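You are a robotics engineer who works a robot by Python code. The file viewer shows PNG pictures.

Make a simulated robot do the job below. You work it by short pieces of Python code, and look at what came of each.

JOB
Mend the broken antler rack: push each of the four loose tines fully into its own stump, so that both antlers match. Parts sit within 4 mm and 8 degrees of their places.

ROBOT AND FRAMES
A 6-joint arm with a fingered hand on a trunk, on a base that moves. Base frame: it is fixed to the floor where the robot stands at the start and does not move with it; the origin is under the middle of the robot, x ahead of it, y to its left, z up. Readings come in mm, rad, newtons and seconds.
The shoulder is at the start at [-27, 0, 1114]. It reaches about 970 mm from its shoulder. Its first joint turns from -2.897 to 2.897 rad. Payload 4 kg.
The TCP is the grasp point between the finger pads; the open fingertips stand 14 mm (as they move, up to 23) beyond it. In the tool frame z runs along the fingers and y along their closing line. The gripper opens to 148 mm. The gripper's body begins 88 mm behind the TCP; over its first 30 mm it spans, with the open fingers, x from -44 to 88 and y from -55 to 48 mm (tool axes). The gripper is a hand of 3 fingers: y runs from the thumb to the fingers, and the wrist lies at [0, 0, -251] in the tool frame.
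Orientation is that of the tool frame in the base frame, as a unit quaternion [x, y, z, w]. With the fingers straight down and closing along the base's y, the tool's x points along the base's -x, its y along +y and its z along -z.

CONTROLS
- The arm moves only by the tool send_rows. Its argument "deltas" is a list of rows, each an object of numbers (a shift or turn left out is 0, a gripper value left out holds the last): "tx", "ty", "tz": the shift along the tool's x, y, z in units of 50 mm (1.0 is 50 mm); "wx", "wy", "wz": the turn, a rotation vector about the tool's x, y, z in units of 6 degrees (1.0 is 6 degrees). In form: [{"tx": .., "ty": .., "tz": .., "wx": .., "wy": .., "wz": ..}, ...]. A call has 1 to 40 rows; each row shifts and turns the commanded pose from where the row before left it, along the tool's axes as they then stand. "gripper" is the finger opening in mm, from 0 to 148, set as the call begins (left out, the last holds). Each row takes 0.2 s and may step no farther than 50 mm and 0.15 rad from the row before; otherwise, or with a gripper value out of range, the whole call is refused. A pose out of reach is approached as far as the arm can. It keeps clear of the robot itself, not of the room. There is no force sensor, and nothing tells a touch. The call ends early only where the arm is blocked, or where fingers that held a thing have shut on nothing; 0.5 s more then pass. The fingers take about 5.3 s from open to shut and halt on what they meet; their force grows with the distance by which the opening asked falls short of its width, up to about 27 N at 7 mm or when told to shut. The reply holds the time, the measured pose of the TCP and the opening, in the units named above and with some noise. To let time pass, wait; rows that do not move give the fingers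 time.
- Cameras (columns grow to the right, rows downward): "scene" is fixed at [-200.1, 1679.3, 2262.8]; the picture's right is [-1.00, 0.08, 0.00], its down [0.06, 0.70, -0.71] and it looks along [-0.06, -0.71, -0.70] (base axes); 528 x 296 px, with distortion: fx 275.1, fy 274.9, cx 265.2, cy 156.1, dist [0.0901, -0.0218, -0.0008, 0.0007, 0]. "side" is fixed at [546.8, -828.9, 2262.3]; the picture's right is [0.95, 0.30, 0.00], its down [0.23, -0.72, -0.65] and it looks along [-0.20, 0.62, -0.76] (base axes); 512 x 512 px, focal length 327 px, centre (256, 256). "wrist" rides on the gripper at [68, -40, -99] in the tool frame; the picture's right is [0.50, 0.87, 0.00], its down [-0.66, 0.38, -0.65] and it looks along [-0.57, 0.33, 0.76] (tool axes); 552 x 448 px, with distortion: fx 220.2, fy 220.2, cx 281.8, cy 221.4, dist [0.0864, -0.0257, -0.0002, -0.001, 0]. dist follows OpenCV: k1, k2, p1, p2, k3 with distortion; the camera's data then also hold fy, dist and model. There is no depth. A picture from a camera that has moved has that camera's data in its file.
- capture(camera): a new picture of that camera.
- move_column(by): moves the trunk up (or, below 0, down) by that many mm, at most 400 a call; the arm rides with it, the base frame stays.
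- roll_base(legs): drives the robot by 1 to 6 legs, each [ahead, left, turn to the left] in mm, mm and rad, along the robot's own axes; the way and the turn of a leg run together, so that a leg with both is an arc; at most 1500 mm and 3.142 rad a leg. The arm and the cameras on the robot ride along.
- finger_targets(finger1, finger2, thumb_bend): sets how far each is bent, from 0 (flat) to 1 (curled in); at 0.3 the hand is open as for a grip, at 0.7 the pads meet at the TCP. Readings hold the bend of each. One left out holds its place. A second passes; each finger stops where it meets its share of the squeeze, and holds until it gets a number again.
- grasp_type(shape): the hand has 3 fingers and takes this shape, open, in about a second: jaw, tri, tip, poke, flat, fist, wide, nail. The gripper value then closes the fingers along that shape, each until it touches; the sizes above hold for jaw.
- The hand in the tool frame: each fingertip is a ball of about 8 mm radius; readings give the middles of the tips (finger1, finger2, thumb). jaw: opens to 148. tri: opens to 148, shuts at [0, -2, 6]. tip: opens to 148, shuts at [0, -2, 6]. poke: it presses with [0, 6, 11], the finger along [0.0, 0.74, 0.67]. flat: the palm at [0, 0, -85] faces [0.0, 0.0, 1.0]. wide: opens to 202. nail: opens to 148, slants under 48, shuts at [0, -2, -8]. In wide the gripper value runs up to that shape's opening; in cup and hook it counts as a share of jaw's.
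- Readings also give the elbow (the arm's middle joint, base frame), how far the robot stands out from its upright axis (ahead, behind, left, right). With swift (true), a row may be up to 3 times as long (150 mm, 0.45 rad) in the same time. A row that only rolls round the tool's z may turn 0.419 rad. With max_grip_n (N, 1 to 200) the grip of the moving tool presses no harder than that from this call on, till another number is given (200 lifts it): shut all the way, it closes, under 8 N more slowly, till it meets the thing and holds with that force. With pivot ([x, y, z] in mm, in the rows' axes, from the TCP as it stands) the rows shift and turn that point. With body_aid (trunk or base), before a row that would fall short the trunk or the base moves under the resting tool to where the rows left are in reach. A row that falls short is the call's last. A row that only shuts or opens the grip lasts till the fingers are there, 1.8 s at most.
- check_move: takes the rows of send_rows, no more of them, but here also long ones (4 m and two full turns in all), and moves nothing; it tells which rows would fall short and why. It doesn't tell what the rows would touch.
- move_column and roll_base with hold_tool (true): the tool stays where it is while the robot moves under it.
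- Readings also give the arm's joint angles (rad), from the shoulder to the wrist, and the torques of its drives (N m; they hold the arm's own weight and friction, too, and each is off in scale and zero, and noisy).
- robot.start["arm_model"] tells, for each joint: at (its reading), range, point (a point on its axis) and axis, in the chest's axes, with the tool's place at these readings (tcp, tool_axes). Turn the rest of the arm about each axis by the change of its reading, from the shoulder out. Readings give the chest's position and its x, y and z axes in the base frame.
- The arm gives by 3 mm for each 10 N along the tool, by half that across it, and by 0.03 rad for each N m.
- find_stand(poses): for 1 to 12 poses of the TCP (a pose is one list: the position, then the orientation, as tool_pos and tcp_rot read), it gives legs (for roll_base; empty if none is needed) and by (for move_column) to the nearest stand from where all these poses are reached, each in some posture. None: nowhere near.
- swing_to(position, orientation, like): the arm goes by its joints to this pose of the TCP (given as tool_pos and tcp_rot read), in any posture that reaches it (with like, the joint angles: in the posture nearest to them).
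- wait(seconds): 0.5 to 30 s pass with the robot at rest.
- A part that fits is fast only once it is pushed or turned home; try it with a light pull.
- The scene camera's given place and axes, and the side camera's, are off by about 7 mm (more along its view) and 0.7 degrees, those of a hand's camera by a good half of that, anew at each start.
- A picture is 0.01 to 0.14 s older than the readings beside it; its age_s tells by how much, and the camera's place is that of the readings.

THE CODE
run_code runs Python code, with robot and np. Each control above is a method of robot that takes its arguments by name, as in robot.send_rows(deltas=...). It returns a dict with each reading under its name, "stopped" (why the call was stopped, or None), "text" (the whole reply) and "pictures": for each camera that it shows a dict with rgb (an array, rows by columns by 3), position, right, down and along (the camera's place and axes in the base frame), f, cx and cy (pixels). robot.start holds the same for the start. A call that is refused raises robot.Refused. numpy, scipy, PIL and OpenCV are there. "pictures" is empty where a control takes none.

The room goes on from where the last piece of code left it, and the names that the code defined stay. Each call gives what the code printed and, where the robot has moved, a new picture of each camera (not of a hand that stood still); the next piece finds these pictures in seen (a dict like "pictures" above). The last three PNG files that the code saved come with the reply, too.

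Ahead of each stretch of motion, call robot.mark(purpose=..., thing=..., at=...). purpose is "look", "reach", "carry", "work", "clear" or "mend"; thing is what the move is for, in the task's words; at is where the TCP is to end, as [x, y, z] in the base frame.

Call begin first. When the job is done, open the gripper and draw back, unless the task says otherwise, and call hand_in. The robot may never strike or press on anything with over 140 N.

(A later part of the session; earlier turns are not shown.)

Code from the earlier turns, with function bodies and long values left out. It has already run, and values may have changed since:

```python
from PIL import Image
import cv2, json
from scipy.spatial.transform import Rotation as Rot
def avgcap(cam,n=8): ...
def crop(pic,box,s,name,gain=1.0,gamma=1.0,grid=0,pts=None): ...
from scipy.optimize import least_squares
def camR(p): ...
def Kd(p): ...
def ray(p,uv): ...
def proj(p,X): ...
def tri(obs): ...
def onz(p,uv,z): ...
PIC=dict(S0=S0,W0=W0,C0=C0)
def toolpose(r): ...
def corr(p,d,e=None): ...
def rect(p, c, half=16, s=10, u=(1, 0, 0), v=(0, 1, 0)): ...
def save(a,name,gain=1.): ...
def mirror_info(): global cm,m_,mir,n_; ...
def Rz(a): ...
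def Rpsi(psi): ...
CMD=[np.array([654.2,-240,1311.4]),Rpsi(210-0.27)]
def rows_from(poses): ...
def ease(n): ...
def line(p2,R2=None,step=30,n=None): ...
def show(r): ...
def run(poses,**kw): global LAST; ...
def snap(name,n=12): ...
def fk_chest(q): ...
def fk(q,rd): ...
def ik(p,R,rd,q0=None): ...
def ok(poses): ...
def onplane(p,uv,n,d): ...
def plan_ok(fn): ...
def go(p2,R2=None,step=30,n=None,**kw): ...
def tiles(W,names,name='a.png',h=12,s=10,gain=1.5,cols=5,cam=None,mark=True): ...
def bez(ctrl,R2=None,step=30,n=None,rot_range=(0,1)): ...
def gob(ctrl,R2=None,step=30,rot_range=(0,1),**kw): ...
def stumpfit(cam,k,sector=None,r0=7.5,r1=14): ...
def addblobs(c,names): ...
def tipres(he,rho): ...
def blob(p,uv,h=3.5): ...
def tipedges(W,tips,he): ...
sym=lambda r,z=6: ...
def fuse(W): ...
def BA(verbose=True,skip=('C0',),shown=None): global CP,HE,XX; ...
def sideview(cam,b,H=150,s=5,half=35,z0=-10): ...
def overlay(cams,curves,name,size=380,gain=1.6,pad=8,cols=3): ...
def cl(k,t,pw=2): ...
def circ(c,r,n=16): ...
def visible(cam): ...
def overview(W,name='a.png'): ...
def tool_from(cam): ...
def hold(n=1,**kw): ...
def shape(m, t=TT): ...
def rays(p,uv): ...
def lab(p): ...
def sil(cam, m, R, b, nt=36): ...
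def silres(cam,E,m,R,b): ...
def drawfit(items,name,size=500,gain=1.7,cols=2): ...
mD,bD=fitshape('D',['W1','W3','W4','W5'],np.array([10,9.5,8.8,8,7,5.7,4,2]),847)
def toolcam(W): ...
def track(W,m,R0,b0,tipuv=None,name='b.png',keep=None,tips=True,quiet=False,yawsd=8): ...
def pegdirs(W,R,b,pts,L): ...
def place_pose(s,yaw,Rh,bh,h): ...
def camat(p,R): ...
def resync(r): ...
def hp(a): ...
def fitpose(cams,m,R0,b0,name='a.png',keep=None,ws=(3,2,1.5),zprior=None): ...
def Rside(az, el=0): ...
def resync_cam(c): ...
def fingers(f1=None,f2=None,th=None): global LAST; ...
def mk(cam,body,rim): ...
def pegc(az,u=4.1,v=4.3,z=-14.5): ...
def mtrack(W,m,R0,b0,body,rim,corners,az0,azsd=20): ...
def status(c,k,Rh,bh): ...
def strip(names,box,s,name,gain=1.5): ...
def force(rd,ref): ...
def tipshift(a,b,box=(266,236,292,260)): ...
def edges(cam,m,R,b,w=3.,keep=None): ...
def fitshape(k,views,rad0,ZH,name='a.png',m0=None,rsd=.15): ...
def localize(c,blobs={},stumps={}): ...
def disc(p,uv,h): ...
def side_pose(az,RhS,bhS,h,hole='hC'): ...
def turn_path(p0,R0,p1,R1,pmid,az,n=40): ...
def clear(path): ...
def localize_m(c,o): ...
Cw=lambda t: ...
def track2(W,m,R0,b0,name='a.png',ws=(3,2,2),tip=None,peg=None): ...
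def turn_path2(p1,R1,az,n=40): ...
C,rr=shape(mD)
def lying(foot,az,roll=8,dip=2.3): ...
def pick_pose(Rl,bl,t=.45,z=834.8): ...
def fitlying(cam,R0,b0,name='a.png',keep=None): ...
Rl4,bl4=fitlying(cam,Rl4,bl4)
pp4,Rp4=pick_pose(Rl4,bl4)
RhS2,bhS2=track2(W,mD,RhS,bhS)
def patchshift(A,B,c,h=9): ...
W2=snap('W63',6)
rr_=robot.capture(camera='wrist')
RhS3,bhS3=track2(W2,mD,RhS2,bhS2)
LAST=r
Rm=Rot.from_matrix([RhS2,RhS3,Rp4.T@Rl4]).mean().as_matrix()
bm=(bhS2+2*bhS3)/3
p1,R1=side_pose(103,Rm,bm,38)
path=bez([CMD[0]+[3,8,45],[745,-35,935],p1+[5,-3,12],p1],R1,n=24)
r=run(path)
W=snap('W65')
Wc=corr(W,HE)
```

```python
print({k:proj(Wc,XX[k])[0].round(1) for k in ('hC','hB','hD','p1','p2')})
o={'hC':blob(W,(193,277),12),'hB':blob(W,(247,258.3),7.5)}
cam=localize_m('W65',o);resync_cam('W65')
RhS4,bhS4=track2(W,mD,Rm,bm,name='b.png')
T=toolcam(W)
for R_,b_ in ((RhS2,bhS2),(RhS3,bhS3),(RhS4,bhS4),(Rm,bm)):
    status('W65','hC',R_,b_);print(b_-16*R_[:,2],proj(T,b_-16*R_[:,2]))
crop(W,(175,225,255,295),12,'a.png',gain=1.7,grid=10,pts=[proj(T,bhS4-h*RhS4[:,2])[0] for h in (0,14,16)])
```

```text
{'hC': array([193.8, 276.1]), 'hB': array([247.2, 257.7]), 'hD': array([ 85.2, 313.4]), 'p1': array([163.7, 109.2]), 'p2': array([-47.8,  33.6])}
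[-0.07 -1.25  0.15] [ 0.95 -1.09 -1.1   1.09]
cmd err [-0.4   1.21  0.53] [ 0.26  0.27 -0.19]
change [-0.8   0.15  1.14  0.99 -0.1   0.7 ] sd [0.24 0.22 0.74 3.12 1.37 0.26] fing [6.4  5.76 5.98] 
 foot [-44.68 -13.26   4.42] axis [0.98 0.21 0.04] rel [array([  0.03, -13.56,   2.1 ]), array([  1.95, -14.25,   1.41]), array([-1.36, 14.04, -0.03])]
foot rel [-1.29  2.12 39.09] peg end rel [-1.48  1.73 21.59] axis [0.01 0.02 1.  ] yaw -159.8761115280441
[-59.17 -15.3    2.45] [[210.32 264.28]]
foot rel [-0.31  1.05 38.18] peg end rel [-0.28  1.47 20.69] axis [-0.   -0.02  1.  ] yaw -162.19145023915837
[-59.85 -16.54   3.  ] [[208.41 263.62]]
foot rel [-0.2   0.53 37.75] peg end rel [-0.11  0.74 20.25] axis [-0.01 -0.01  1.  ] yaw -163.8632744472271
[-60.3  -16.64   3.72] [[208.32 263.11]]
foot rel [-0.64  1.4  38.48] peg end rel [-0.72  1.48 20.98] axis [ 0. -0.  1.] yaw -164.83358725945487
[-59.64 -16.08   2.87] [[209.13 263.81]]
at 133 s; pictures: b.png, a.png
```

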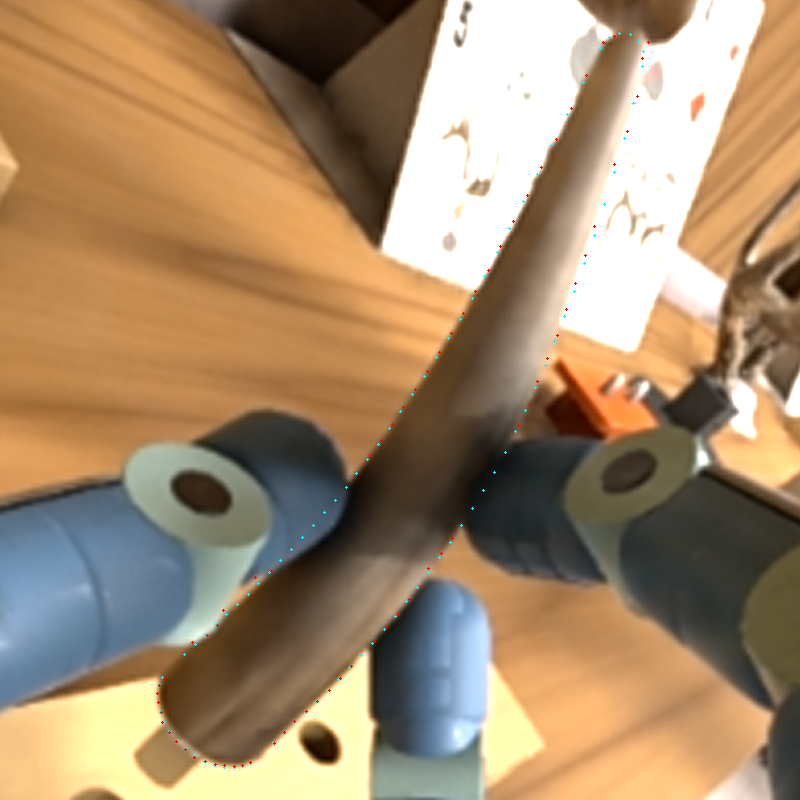

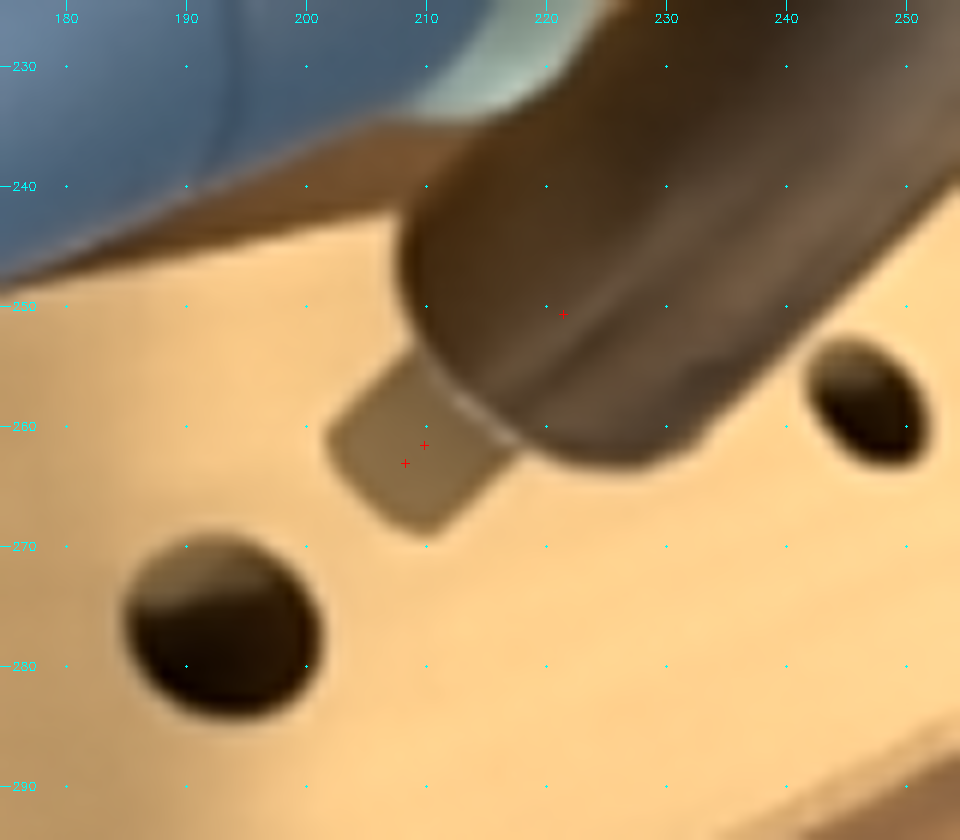

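```python
cam=localize_m('W65',{'hC':(193.0,276.8),'hB':(246.8,258.0),'p1':(163.2,109.5)});resync_cam('W65')
RhS=Rot.from_matrix([RhS3,RhS4]).mean().as_matrix();bhS=(bhS3+bhS4)/2
status('W65','hC',RhS,bhS)
p2,R2=side_pose(103,RhS,bhS,19);print(p2-CMD[0],np.degrees(Rot.from_matrix(R2@CMD[1].T).as_rotvec()))
robot.mark(purpose="mend",thing="dropped loose tine, into the holder's hole",at=[float(v) for v in side_pose(103,RhS,bhS,3)[0].round(0)])
ref=go(p2,R2,n=4)
W=snap('W66');fuse(W);Wc=corr(W,HE);T=toolcam(W)
status(tool_from(Wc),'hC',RhS,bhS)
crop(W,(175,220,255,290),12,'a.png',gain=1.7,grid=10,pts=[proj(T,bhS-h*RhS[:,2])[0] for h in (0,16)]+[proj(Wc,XX['hC'])[0]])
```

```text
[-0.18 -0.43  0.31] [ 0.41 -0.59 -0.21  0.79 -0.11 -0.24]
cmd err [-0.09  0.81  0.17] [-0.    0.01  0.01]
foot rel [-0.35  1.6  38.13] peg end rel [-0.29  1.92 20.63] axis [-0.   -0.02  1.  ] yaw -163.0166514659731
[  0.48  -0.78 -19.21] [-1.04  0.18  0.24]
stopped None t 133.6 pos [694.1   2.2 911. ] err [ 0.28 -2.07  0.16] roterr [ 0.01 -0.21  0.35] open 18.7
 tips [[12.9, 8.4, 4.7], [-12.6, 7.5, 4.5], [-0.2, -19.8, 6.3]] bend [0.67, 0.67, 0.64]
 q [-0.791, 1.131, 0.0, 1.527, -1.1, 1.897, -2.07] tau [-2.14, -23.25, -0.01, -2.95, -0.37, 0.79, -0.04] chest [245.4, -141.8, 1118.5]
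foot rel [ 0.6  -0.89 18.96] peg end rel [ 0.66 -0.89  1.46] axis [-0. -0.  1.] yaw -162.48620953686796
at 134 s; pictures: scene, wrist, side, a.png
```

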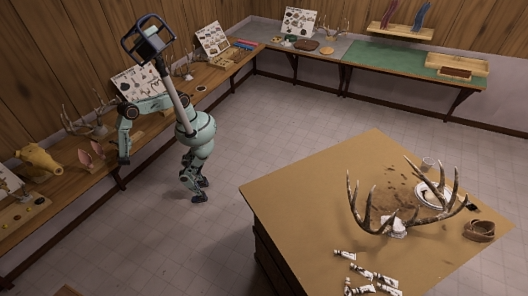

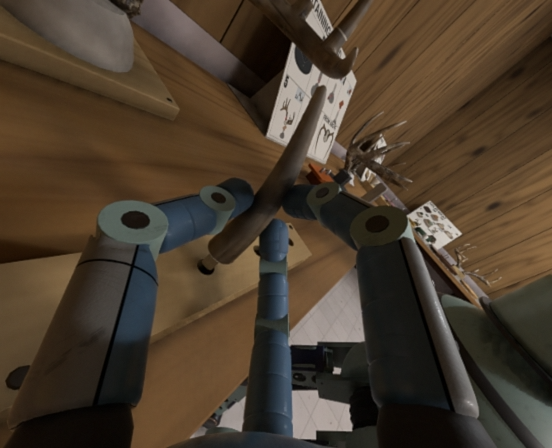

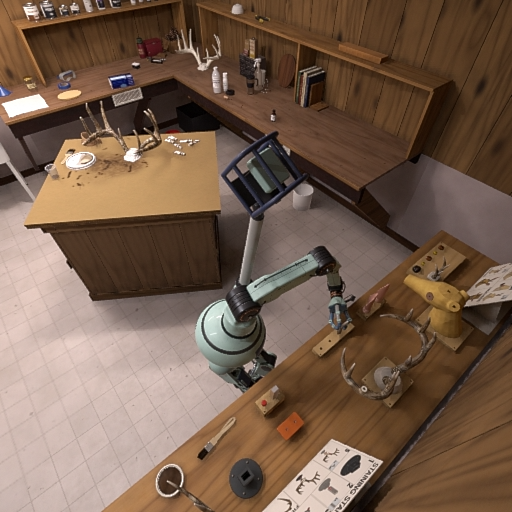

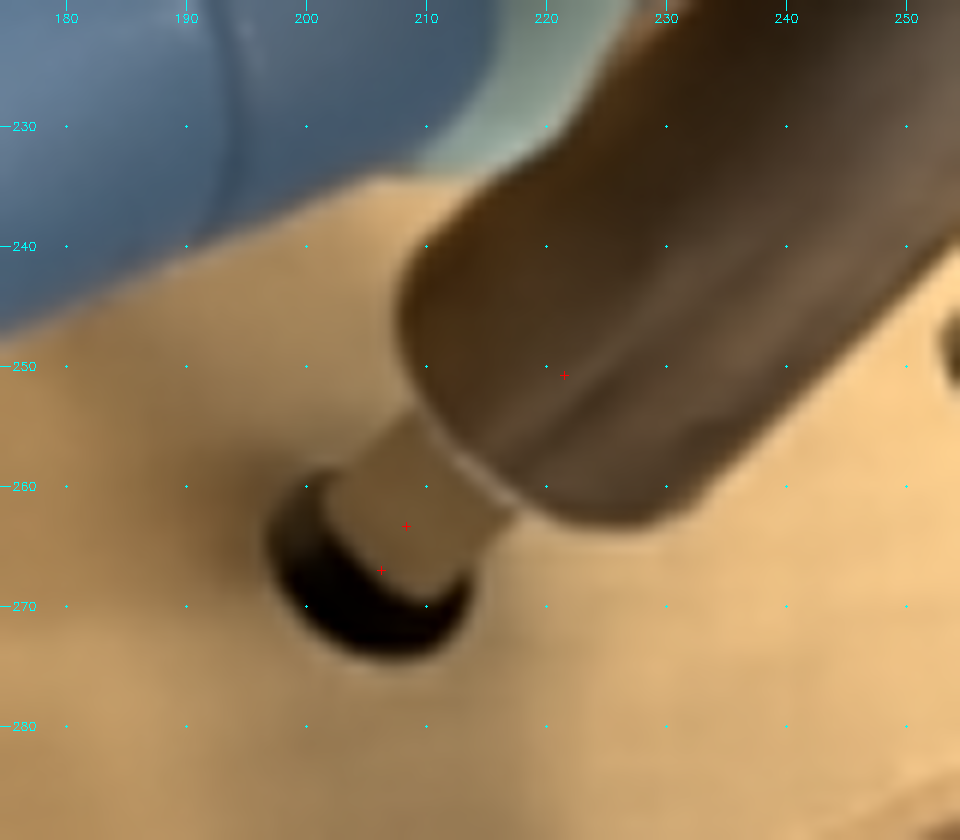

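```python
cam=localize_m('W66',{'hC':(205.3,266.5),'p1':blob(W,proj(Wc,XX['p1'])[0],4)});resync_cam('W66');status('W66','hC',RhS,bhS)
pa,Ra=side_pose(103,RhS,bhS,17.5);R=CMD[1]
tgt=lambda h:XX['hC']+[0,0,h-16]-R@(bhS-16*RhS[:,2])
r=run([(tgt(h),R.copy()) for h in (17.5,15,12,10)])
print('F',force(r,ref))
W=snap('W67');fuse(W);Wc=corr(W,HE);T=toolcam(W)
status(tool_from(Wc),'hC',RhS,bhS)
crop(W,(175,220,255,290),12,'a.png',gain=1.7,grid=10,pts=list(sil(T,mD,RhS,bhS)[0])+[proj(Wc,XX['hC'])[0]])
crop(W,(280,70,360,150),8,'b.png',gain=1.3,grid=10,pts=list(sil(T,mD,RhS,bhS)[0]))
```

```text
blob moved [169.81 100.56] [168.73  99.29]
[-0.57 -0.53 -0.35] [-0.22 -0.23  0.46  0.64]
cmd err [-0.36 -1.38 -0.42] [ 0.03 -0.14  0.19]
foot rel [-0.22 -1.35 18.59] peg end rel [-0.18 -1.34  1.09] axis [-0. -0.  1.] yaw -162.5840301294337
stopped None t 134.7 pos [694.7   4.8 901.3] err [ 1.05  0.58 -0.53] roterr [ 0.08 -0.05  0.03] open 18.7
 tips [[12.9, 8.4, 4.7], [-12.6, 7.5, 4.5], [-0.2, -19.8, 6.3]] bend [0.67, 0.67, 0.64]
 q [-0.791, 1.154, 0.0, 1.504, -1.1, 1.895, -2.07] tau [-2.08, -22.66, 0.02, -2.97, -0.39, 0.81, 0.02] chest [245.4, -141.8, 1118.5]
F [0.12 0.1  0.97]
foot rel [1.01 1.05 9.75] peg end rel [ 1.06  1.07 -7.75] axis [-0. -0.  1.] yaw -162.51632808505954
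at 135 s; pictures: scene, wrist, side, a.png, b.png
```

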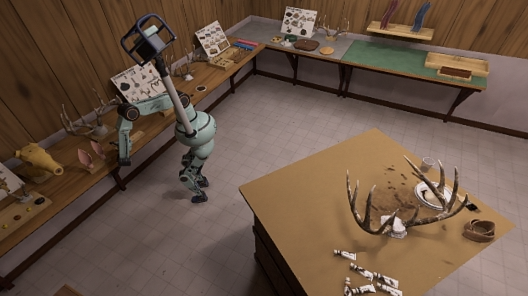

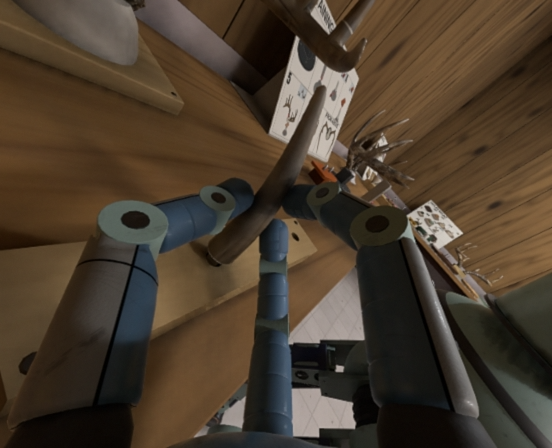

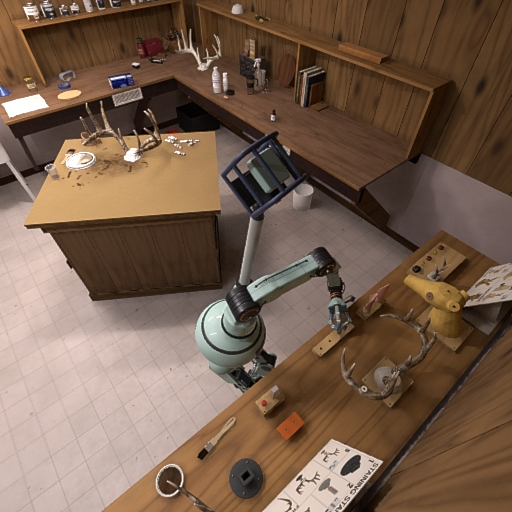

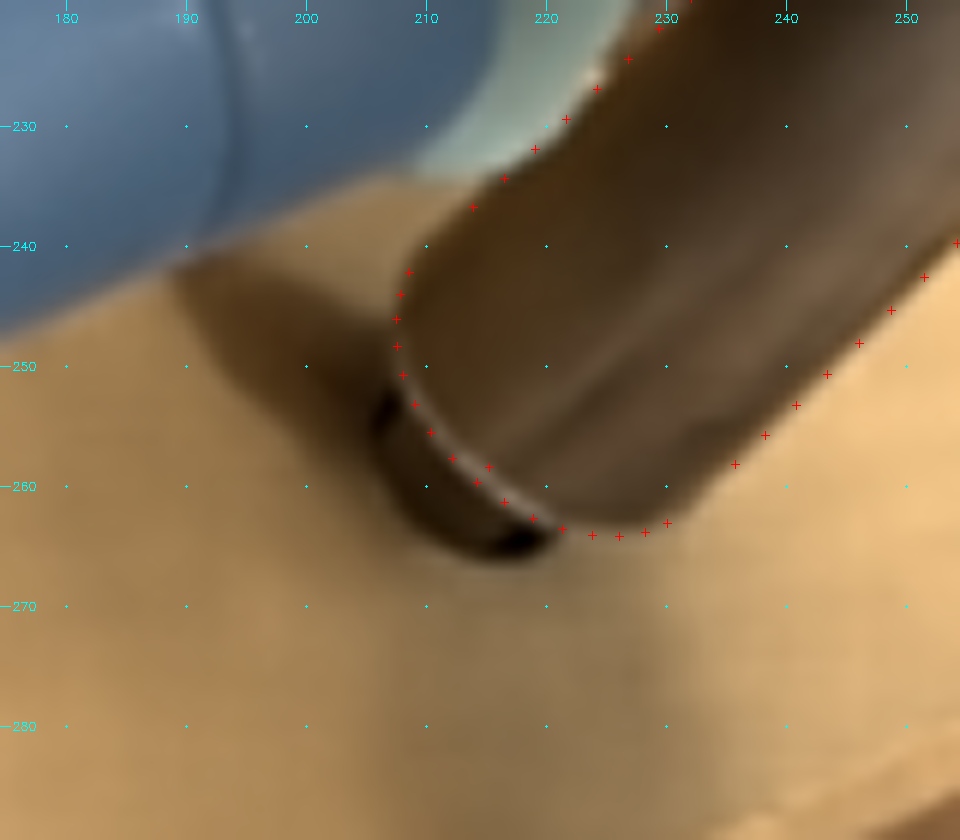

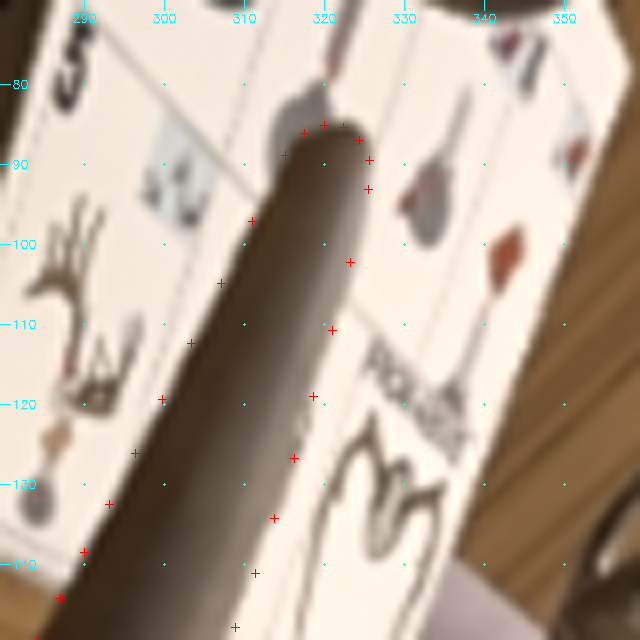

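```python
r=run([(tgt(h)+[-.4,-.3,0],R.copy()) for h in (7,3.5,1.5)])
print('F',force(r,ref))
robot.mark(purpose="mend",thing="loose tine standing in the holder, let go for a top grip",at=[float(v) for v in CMD[0].round(0)])
r=hold(1,gripper=38)
W=snap('W68');fuse(W);Wc=corr(W,HE)
RD,bD=fitpose([Wc],mD,Rz(-163),XX['hC'].copy(),keep=lambda p,k:not(170<p[1]<236))
print('yaw',np.degrees(np.arctan2(RD[1,0],RD[0,0])),RD[:,2],bD-XX['hC'],'tip',RD@C[-1]+bD)
def handpts(op):
    r=op/2+8.5;P=[]
    for a in np.radians([30,150,270]):
        J=np.array([[r,6],[r+14,-12],[r*.6+55,-45],[38,-88]]);rad=[8,10,14,14]
        for i in range(3):
            for s in np.linspace(0,1,6):
                q=J[i]*(1-s)+J[i+1]*s;P.append([q[0]*np.cos(a),q[0]*np.sin(a),q[1],rad[i]*(1-s)+rad[i+1]*s])
    P+=[[0,0,-135,50],[70,-41,-105,25]]
    return np.array(P)
def tineclear(path,Rt,bt,op,m=mD):
    c,rad=shape(m);X=c@Rt.T+bt;H=handpts(op)
    return [int((np.linalg.norm((H[:,:3]@R.T+p)[:,None]-X[None],axis=2)-H[:,3:]-rad[None]).min()) for p,R in path]
zt=CMD[1][:,2];ph=XX['hC']+[8,3,105]
path=bez([CMD[0]-45*zt+[0,0,8],CMD[0]-50*zt+[0,0,85],ph+[0,5,35],ph],Rpsi(198),n=26,rot_range=(.08,.95))
print(ok(path),clear(path),tineclear(path,RD,bD,38),tineclear(path,RD,bD,50))
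print([int(((handpts(50)[:,:3]@R_.T+p)[:,2]-handpts(50)[:,3]).min()) for p,R_ in path])
```

```text
stopped None t 135.7 pos [693.8   4.6 893.3] err [ 0.55  0.68 -0.03] roterr [ 0.06  0.06 -0.08] open 18.7
 tips [[12.9, 8.4, 4.7], [-12.6, 7.5, 4.5], [-0.2, -19.8, 6.3]] bend [0.67, 0.67, 0.64]
 q [-0.791, 1.171, 0.0, 1.494, -1.098, 1.892, -2.063] tau [-2.3, -22.46, -0.35, -2.76, -0.27, 0.9, -0.02] chest [245.4, -141.8, 1118.5]
F [ 1.09 -0.03  1.01]
stopped None t 136.8 pos [693.8   4.6 893.4] err [0.55 0.68 0.07] roterr [ 0.06  0.06 -0.08] open 37.9
 tips [[23.4, 13.5, 5.6], [-23.8, 13.6, 5.7], [-0.6, -28.0, 5.8]] bend [0.6, 0.6, 0.6]
 q [-0.791, 1.171, 0.0, 1.494, -1.098, 1.892, -2.063] tau [-2.02, -22.12, -0.04, -2.8, -0.35, 0.77, -0.02] chest [245.4, -141.9, 1118.5]
[ 1.11  1.68  0.02  2.18 -0.03 -4.63] [0.12 0.25 0.12 1.16 0.13 4.86]
yaw -167.64159998869673 [-0.   -0.04  1.  ] [1.11 1.68 0.02] tip [719.61   1.39 949.62]
every row is in reach [68, 67, 66, 64, 65, 61, 56, 52, 46, 43, 36, 29, 28, 33, 43, 56, 65, 64, 63, 63, 64, 66, 69, 72, 73, 73] [4, 4, 6, 7, 8, 8, 8, 8, 8, 7, 7, 6, 6, 7, 8, 10, 13, 15, 17, 18, 14, 10, 7, 6, 6, 6] [9, 10, 11, 12, 12, 11, 10, 9, 7, 5, 4, 2, 2, 3, 6, 9, 13, 16, 19, 22, 18, 14, 13, 12, 11, 12]
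[821, 822, 824, 824, 827, 831, 836, 843, 851, 859, 869, 880, 891, 903, 915, 922, 928, 934, 939, 943, 945, 945, 944, 942, 938, 936]
at 137 s; pictures: scene, wrist, side, a.png
```

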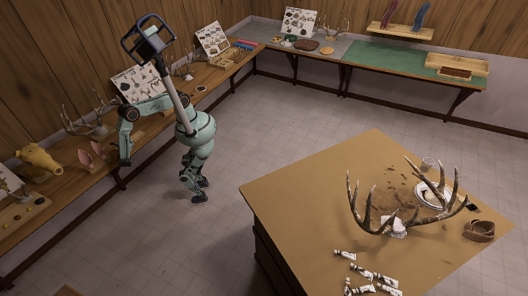

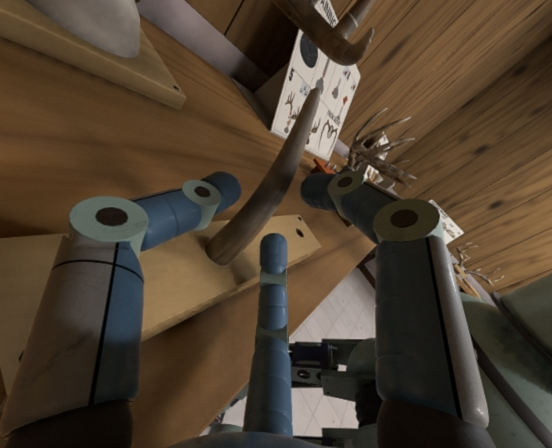

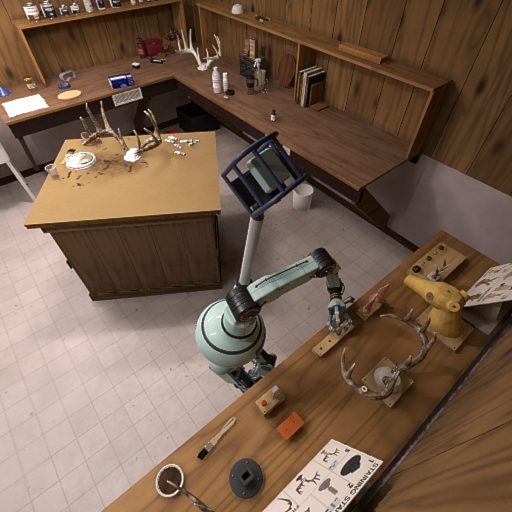

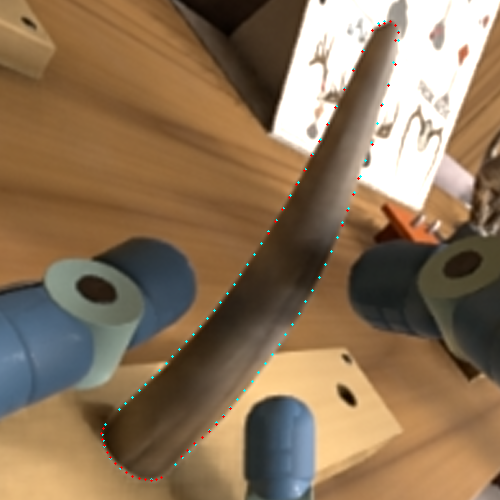

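```python
ph=XX['hC']+[16,3,112]
path=bez([CMD[0]-60*zt+[0,0,8],CMD[0]-65*zt+[0,0,95],ph+[0,8,35],ph],Rpsi(195),n=26,rot_range=(.12,.97))
t=ok(path);tc=tineclear(path,RD,bD,38);cl=clear(path);print(t,cl,tc)
assert t.startswith('every') and min(tc[3:])>=8 and min(cl)>15
robot.mark(purpose="reach",thing="loose tine (second longest), top grip",at=[float(v) for v in ph.round(0)])
r=run(path)
W=snap('W69');fuse(W);Wc=corr(W,HE)
crop(W,(130,30,400,300),3,'a.png',gain=1.5,grid=20,pts=[proj(Wc,XX[k])[0] for k in ('hD','hB','hA','h1','h2','p5','p2')]+list(sil(Wc,mD,RD,bD)[0][::3]))
```

```text
every row is in reach [68, 67, 67, 66, 64, 65, 61, 57, 50, 45, 42, 37, 31, 31, 38, 49, 60, 60, 58, 57, 56, 57, 60, 63, 64, 65] [4, 4, 7, 11, 13, 15, 16, 17, 18, 18, 18, 18, 18, 17, 17, 18, 19, 19, 20, 20, 20, 17, 15, 14, 13, 12]
stopped None t 142.3 pos [715.8   1.4 958.3] err [ 1.04 -0.39  0.44] roterr [ 0.14  0.21 -0.17] open 36.8
 tips [[23.4, 13.5, 5.6], [-23.2, 13.0, 6.3], [0.1, -27.3, 6.8]] bend [0.6, 0.6, 0.6]
 q [-0.333, 0.321, 0.0, 1.925, -0.066, 0.761, -0.934] tau [-0.47, -16.81, 0.18, -5.36, 0.03, -0.19, -0.06] chest [245.5, -141.9, 1118.5]
at 142 s; pictures: scene, wrist, side, a.png
```

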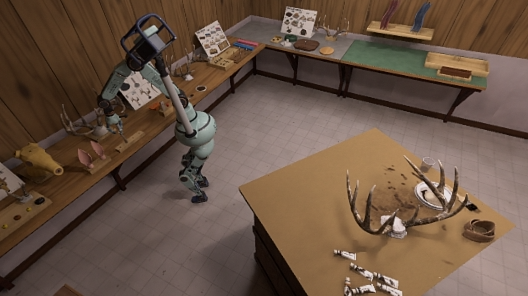

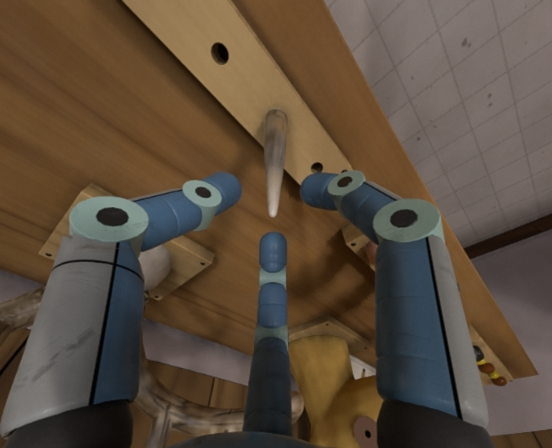

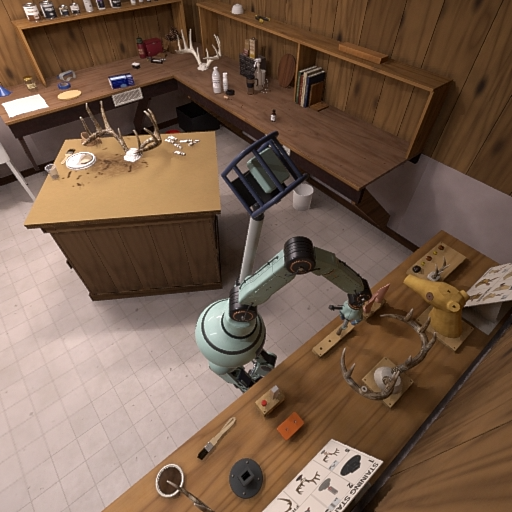

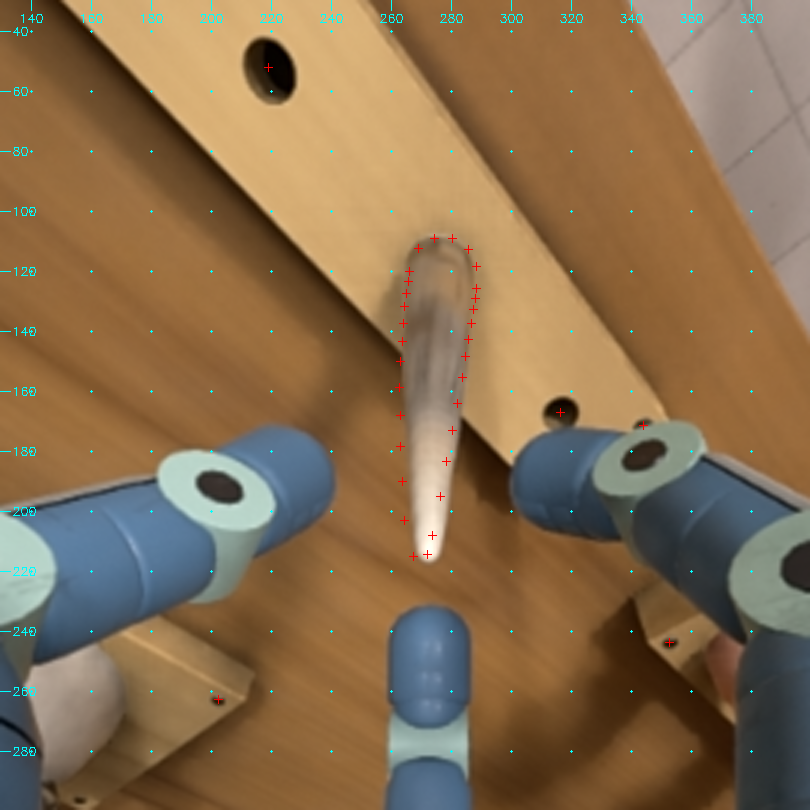

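```python
cam=localize_m('W69',{'hB':(219.5,53.2),'hD':(316.6,167.2),'p2':blob(W,(202,263),4),'p5':blob(W,(352.7,244),4)});resync_cam('W69')
W8=PIC['W68'];c8=corr(W8,HE);print({k:proj(c8,XX[k])[0] for k in ('p1','hA')})
c8=localize_m('W68',{'p1':blob(W8,proj(c8,XX['p1'])[0]-.7,4),'hA':disc(W8,proj(c8,XX['hA'])[0],7)})
def fitstand(cams,yaw,b0,keeps):
    pose=lambda x:(Rot.from_rotvec(np.radians([x[3],x[4],0])).as_matrix()@Rz(yaw+x[2]),b0+[x[0],x[1],0])
    x=np.zeros(5)
    for w in (4,2,1.5):
        Es=[edges(c,mD,*pose(x),w,k) for c,k in zip(cams,keeps)]
        s=least_squares(lambda x:np.concatenate([silres(c,E,mD,*pose(x))/.3 for c,E in zip(cams,Es)]+[x/np.array([1,1,10,.15,.15])]),x,loss='soft_l1');x=s.x
    print(x,np.sqrt(np.diag(np.linalg.inv(s.jac.T@s.jac))));drawfit([(c,E,mD,*pose(x)) for c,E in zip(cams,Es)],'b.png');return pose(x)
k8=lambda p,k:not(170<p[1]<236)
RD,bD=fitstand([c8,cam],-168,XX['hC'].copy(),[k8,None])
yD=np.degrees(np.arctan2(RD[1,0],RD[0,0]));print('yaw',yD)
g=RD@shape(mD,27/103.6)[0][0]+bD;Rg=Rpsi(yD+361);pg=g+[0,0,6]+.6*Rg[:,1];print(pg)
path=bez([pg+[3,0,40],pg+[0,0,15],pg],Rg,n=8);tc=tineclear(path,RD,bD,37);t=ok(path);print(t,tc)
assert t.startswith('every') and min(tc)>=7
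robot.mark(purpose="reach",thing="loose tine (second longest), top grip",at=[float(v) for v in pg.round(0)])
r=run(path)
W=snap('W70');fuse(W);Wc=corr(W,HE);p,R=tool_from(Wc);print('off',R.T@(g-p))
crop(W,(150,110,400,400),3,'a.png',gain=1.5,grid=20,pts=[proj(Wc,XX[k])[0] for k in ('hD','hB','hA','h1','h2','p5','p2')]+list(sil(Wc,mD,RD,bD)[0][::3]))
```

```text
[-0.26 -0.33 -0.14] [ 0.07 -0.88 -0.88  1.61  1.04 -0.51 -0.06 -0.25]
cmd err [1.13 0.16 0.71] [ 0.08  0.18 -0.15]
{'p1': array([176.59,  87.72]), 'hA': array([299.95, 232.3 ])}
[-0.41 -0.92  0.13] [ 0.61  0.29 -0.27 -0.5 ]
[ 0.41  0.11 -1.02  0.09 -0.13] [0.08 0.07 0.69 0.12 0.06]
yaw -169.02280613789006
[699.63  -0.51 878.86]
every row is in reach [12, 11, 11, 11, 11, 10, 9, 8]
stopped None t 144.2 pos [698.3  -0.5 877.3] err [-1.33  0.01 -1.56] roterr [-0.02 -0.11  0.42] open 36.8
 tips [[23.4, 13.5, 5.6], [-23.2, 13.0, 6.3], [0.1, -27.3, 6.8]] bend [0.6, 0.6, 0.6]
 q [-0.332, 0.449, 0.0, 2.021, -0.094, 0.538, -0.857] tau [-0.34, -17.8, -0.04, -4.17, -0.07, -0.29, -0.03] chest [245.5, -141.8, 1118.5]
off [-0.58 -0.54  4.64]
at 144 s; pictures: scene, wrist, side, b.png, a.png
```

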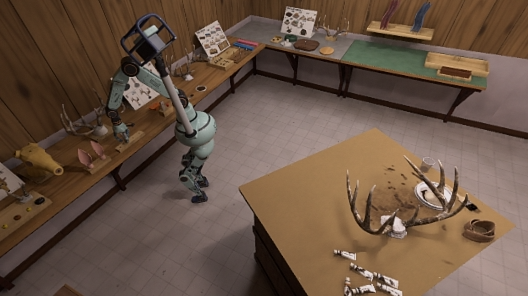

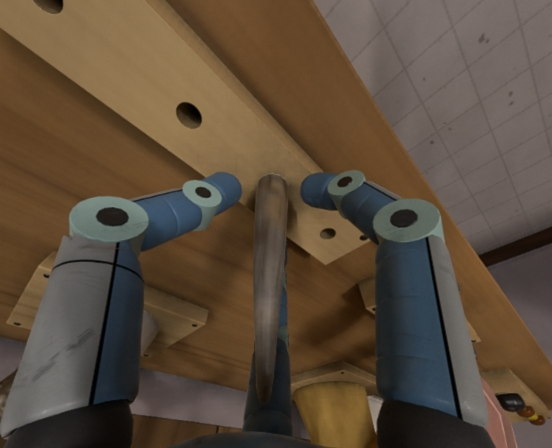

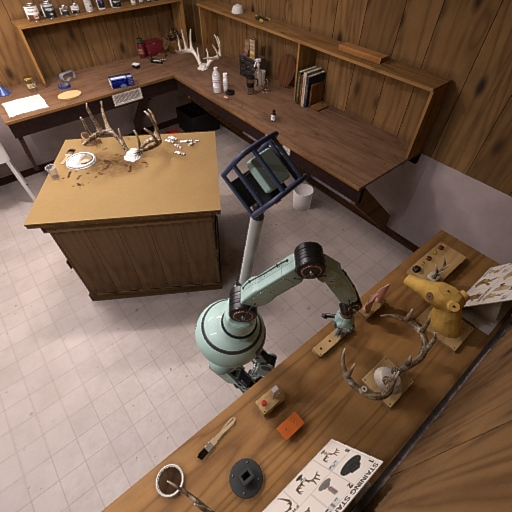

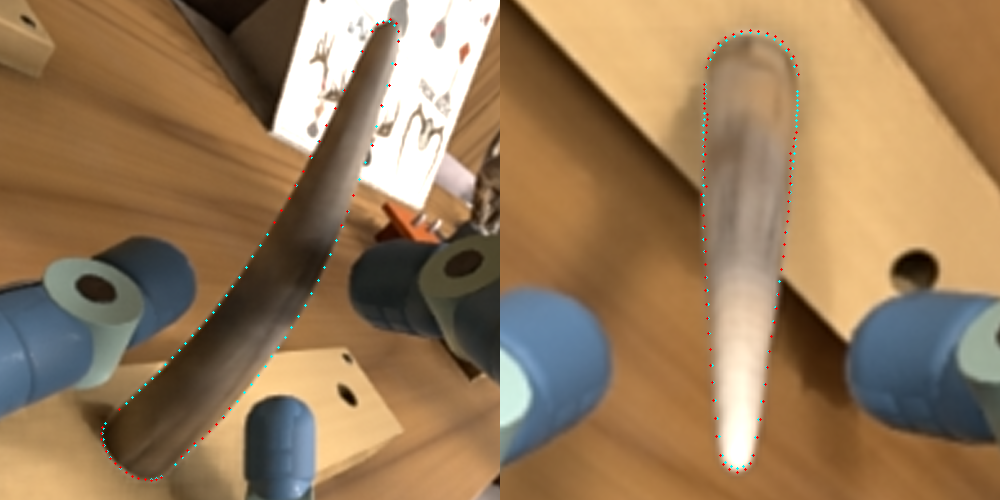

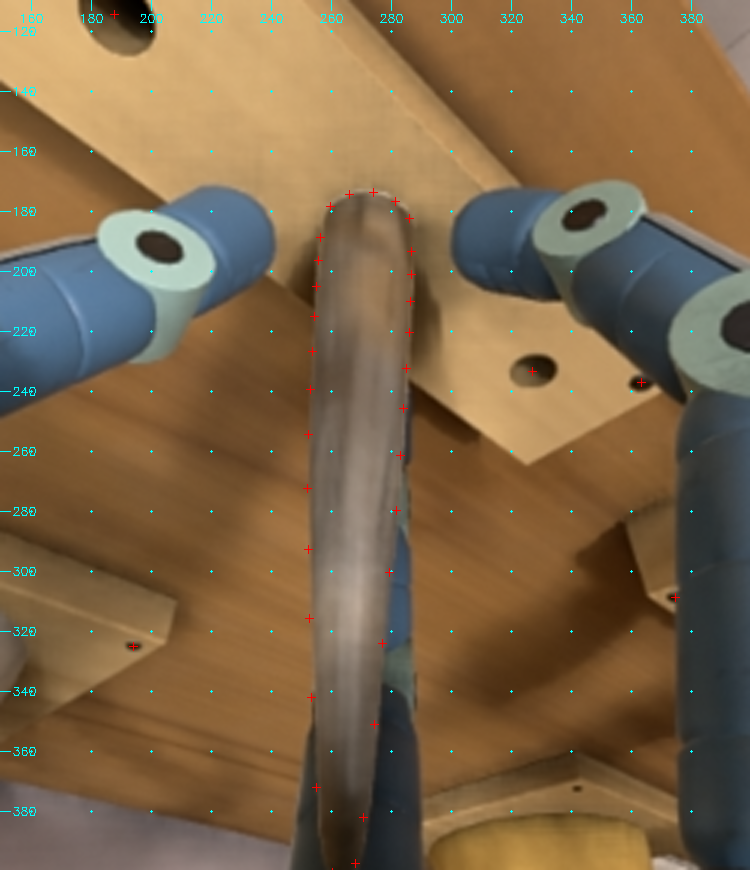

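```python
cam0=localize_m('W70',{'hD':(327.3,233.0),'h2':blob(W,(363,237),5),'p2':blob(W,(194,325),4),'hB':disc(W,(188.5,115),17)});resync_cam('W70')
RD,bD=fitstand([c8,CP['W69'],cam0],yD,XX['hC'].copy(),[k8,None,None]);yD=np.degrees(np.arctan2(RD[1,0],RD[0,0]))
p,R=tool_from(cam0);RhD,bhD=R.T@RD,R.T@(bD-p);print(yD,bhD)
def centre(ft):
    ft=np.array(ft)[:,:2];s=least_squares(lambda x:np.linalg.norm(ft-x[:2],axis=1)-x[2],[0,0,15]);return s.x
r=hold(1,gripper=0,max_grip_n=8);c=centre(r['fingertips']);print('centre',c)
W=snap('W71',8)
if np.hypot(c[0],c[1])<2 and r['opening']>10:
    robot.mark(purpose="carry",thing="loose tine (second longest)",at=[float(v) for v in (CMD[0]+[0,0,26]).round(0)])
    r=run([(CMD[0]+[0,0,h],CMD[1].copy()) for h in (3,10,19,26)]);print('centre',centre(r['fingertips']))
    W=snap('W72',8)
RhD2,bhD2=track(W,mD,RhD,bhD,name='a.png',yawsd=2)
```

```text
blob moved (363, 237) [364.31 236.36]
[ 0.2  -0.53  0.1 ] [ 1.11 -0.17 -2.4   2.3   1.81  0.02 -0.02 -1.3 ]
cmd err [-0.39 -0.34 -1.25] [ 0.03 -0.08  0.36]
[ 0.28 -0.05  1.27  0.21 -0.02] [0.06 0.06 0.5  0.1  0.05]
-167.74964767211756 [ 0.1  -0.48 31.74]
stopped None t 145.8 pos [698.3  -0.5 877.5] err [-0.94  0.35 -0.11] roterr [-0.05 -0.03  0.06] open 15.6
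 tips [[13.1, 6.6, 6.1], [-12.6, 8.5, 5.8], [0.2, -14.6, 5.6]] bend [0.67, 0.66, 0.66]
 q [-0.332, 0.447, 0.0, 2.023, -0.094, 0.538, -0.857] tau [-0.62, -17.53, -0.21, -4.5, -0.01, -0.25, -0.02] chest [245.4, -141.8, 1118.5]
centre [-0.29  0.22 14.83]
stopped None t 147.0 pos [700.   -0.3 904.8] err [0.76 0.55 1.19] roterr [-0.06 -0.15 -0.06] open 15.6
 tips [[13.1, 6.6, 6.1], [-12.6, 8.5, 5.8], [0.2, -14.6, 5.6]] bend [0.67, 0.66, 0.66]
 q [-0.337, 0.393, 0.0, 2.016, -0.086, 0.599, -0.862] tau [-0.53, -16.83, 0.09, -4.98, 0.01, -0.13, -0.06] chest [245.3, -141.9, 1118.5]
centre [-0.29  0.22 14.83]
change [ 2.12 -0.37 -1.52 -0.71 -3.3   0.62] sd [0.37 0.18 0.09 0.43 0.83 0.65] med 0.16 fing [4.33 7.99 4.79]
 foot in tool [ 0.67 -0.53 30.2 ] axis [ 0.06 -0.01 -1.  ]
at 147 s; pictures: scene, wrist, side, b.png, a.png
```

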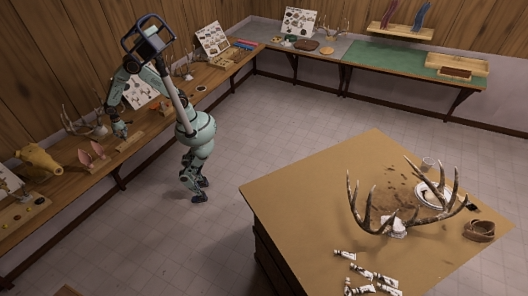

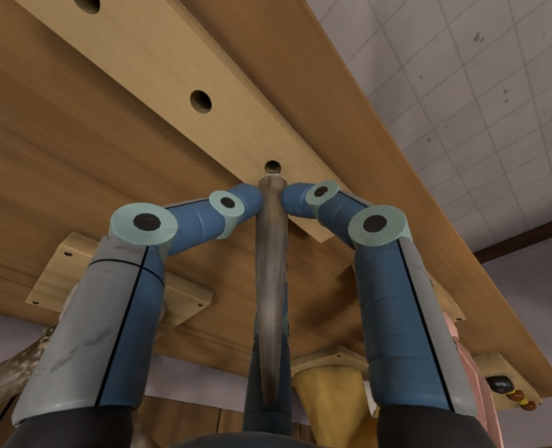

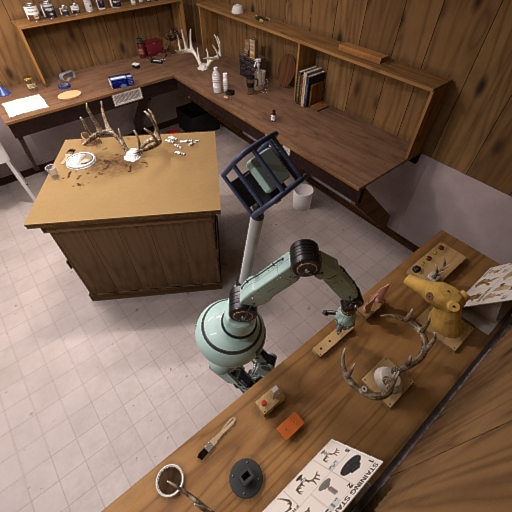

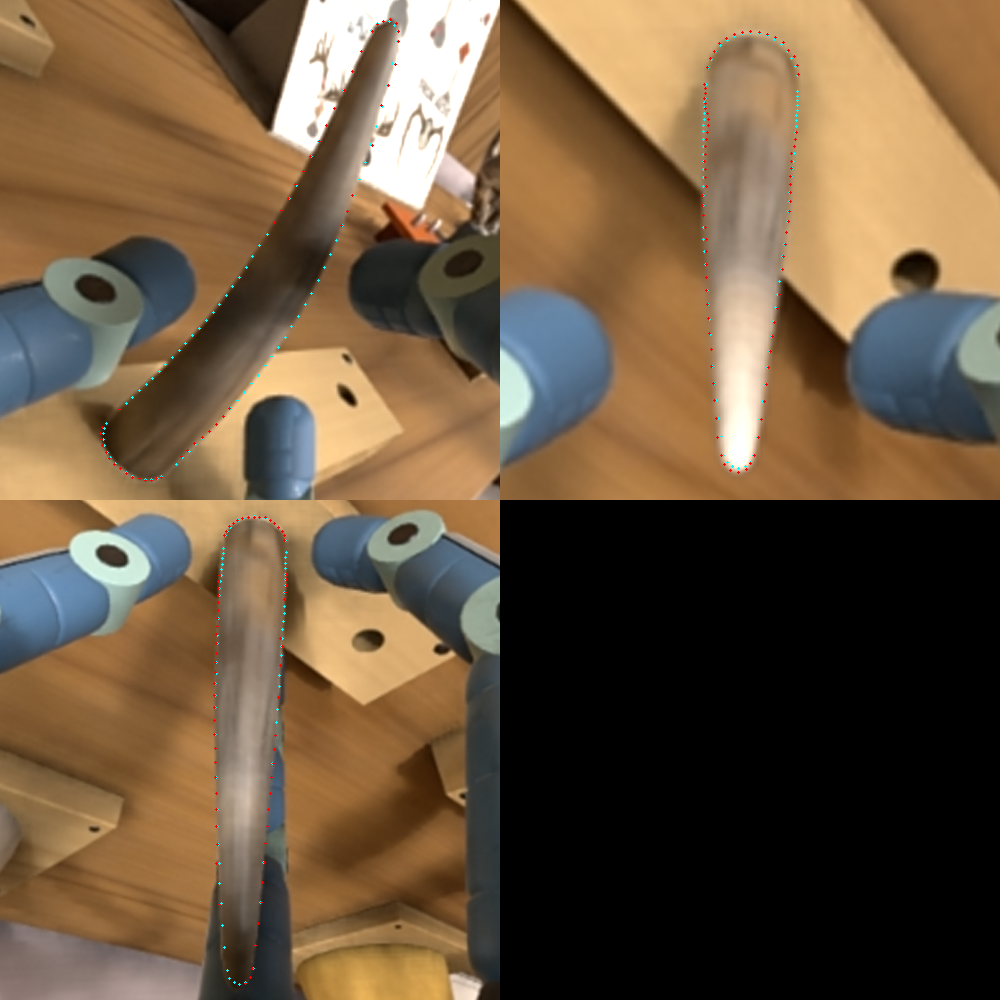

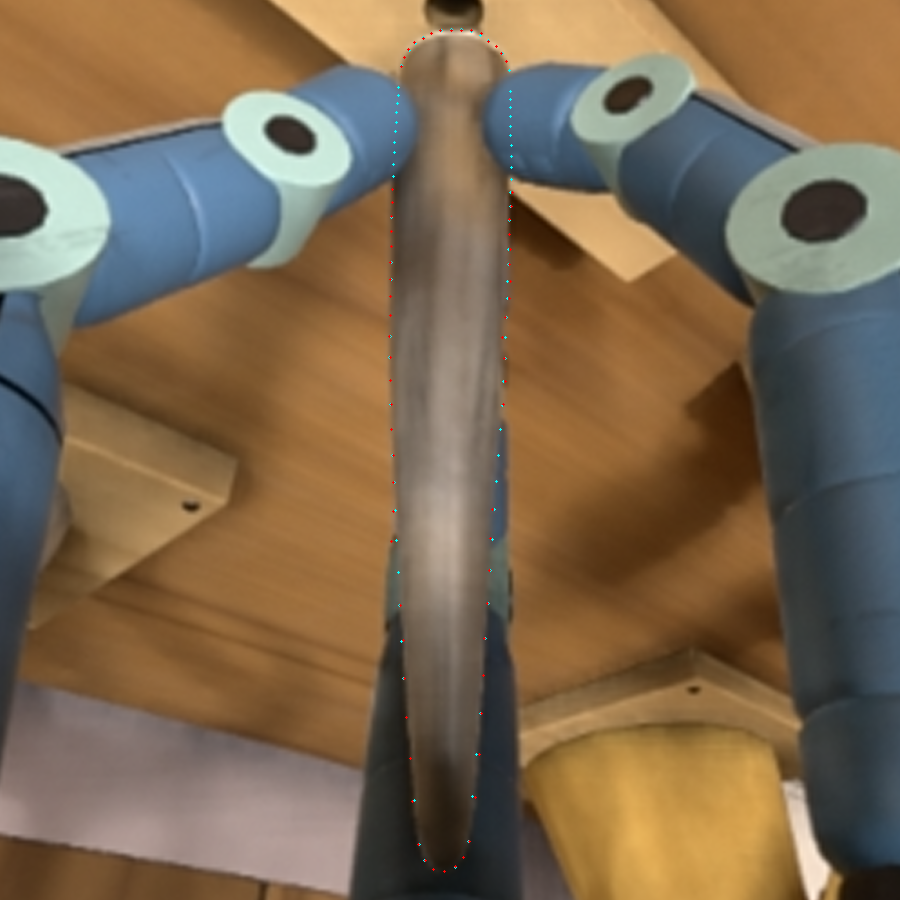

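```python
def panel(names,box,s,gain,pts=None):
    out=[]
    for i,n in enumerate(names):
        crop(PIC[n],box,s,'/tmp/x.jpg',gain=gain,grid=10,pts=pts[i] if pts else None);out.append(np.array(Image.open('/tmp/x.jpg')))
    return np.hstack(out)
T=toolcam(W);s0=sil(T,mD,RhD,bhD)[0]
Image.fromarray(np.vstack([panel(['W70','W71','W72'],(248,160,298,200),8,1.7,[s0[::2]]*3),panel(['W70','W71','W72'],(243,370,293,415),8,3,[s0[::2]]*3)])).save('a.png')
print(patchshift(PIC['W70'],W,(271,190),10),patchshift(PIC['W70'],W,(263,392),12))
p1,R1=place_pose(XX['s3'],-100.5,RhD,bhD,45)
path=bez([CMD[0]+[0,0,130],[760,-60,1160],[820,-230,1190],p1+[2,0,45],p1],R1,n=24,rot_range=(.1,.8))
print(p1,ok(path),clear(path))
for p,R in path[::2]: print(p.round())
print(ik(p1,R1,LAST))
```

```text
(array([-1.25,  0.38]), 0.66) (array([6.12, 3.38]), 0.64)
[ 804.41 -303.37 1106.09] every row is in reach [90, 85, 79, 74, 70, 67, 67, 68, 70, 74, 79, 86, 80, 70, 61, 52, 38, 32, 37, 36, 34, 29, 22, 18]
[699.  -1. 911.]
[702.  -4. 948.]
[709. -13. 991.]
[ 720.  -29. 1031.]
[ 734.  -52. 1067.]
[ 748.  -81. 1097.]
[ 763. -115. 1122.]
[ 778. -153. 1140.]
[ 790. -194. 1151.]
[ 800. -237. 1153.]
[ 806. -279. 1141.]
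[ 805. -303. 1113.]
[ 0.31  0.36 -0.    1.38  0.05  1.26 -2.77]
at 147 s; pictures: scene, wrist, side, a.png
```

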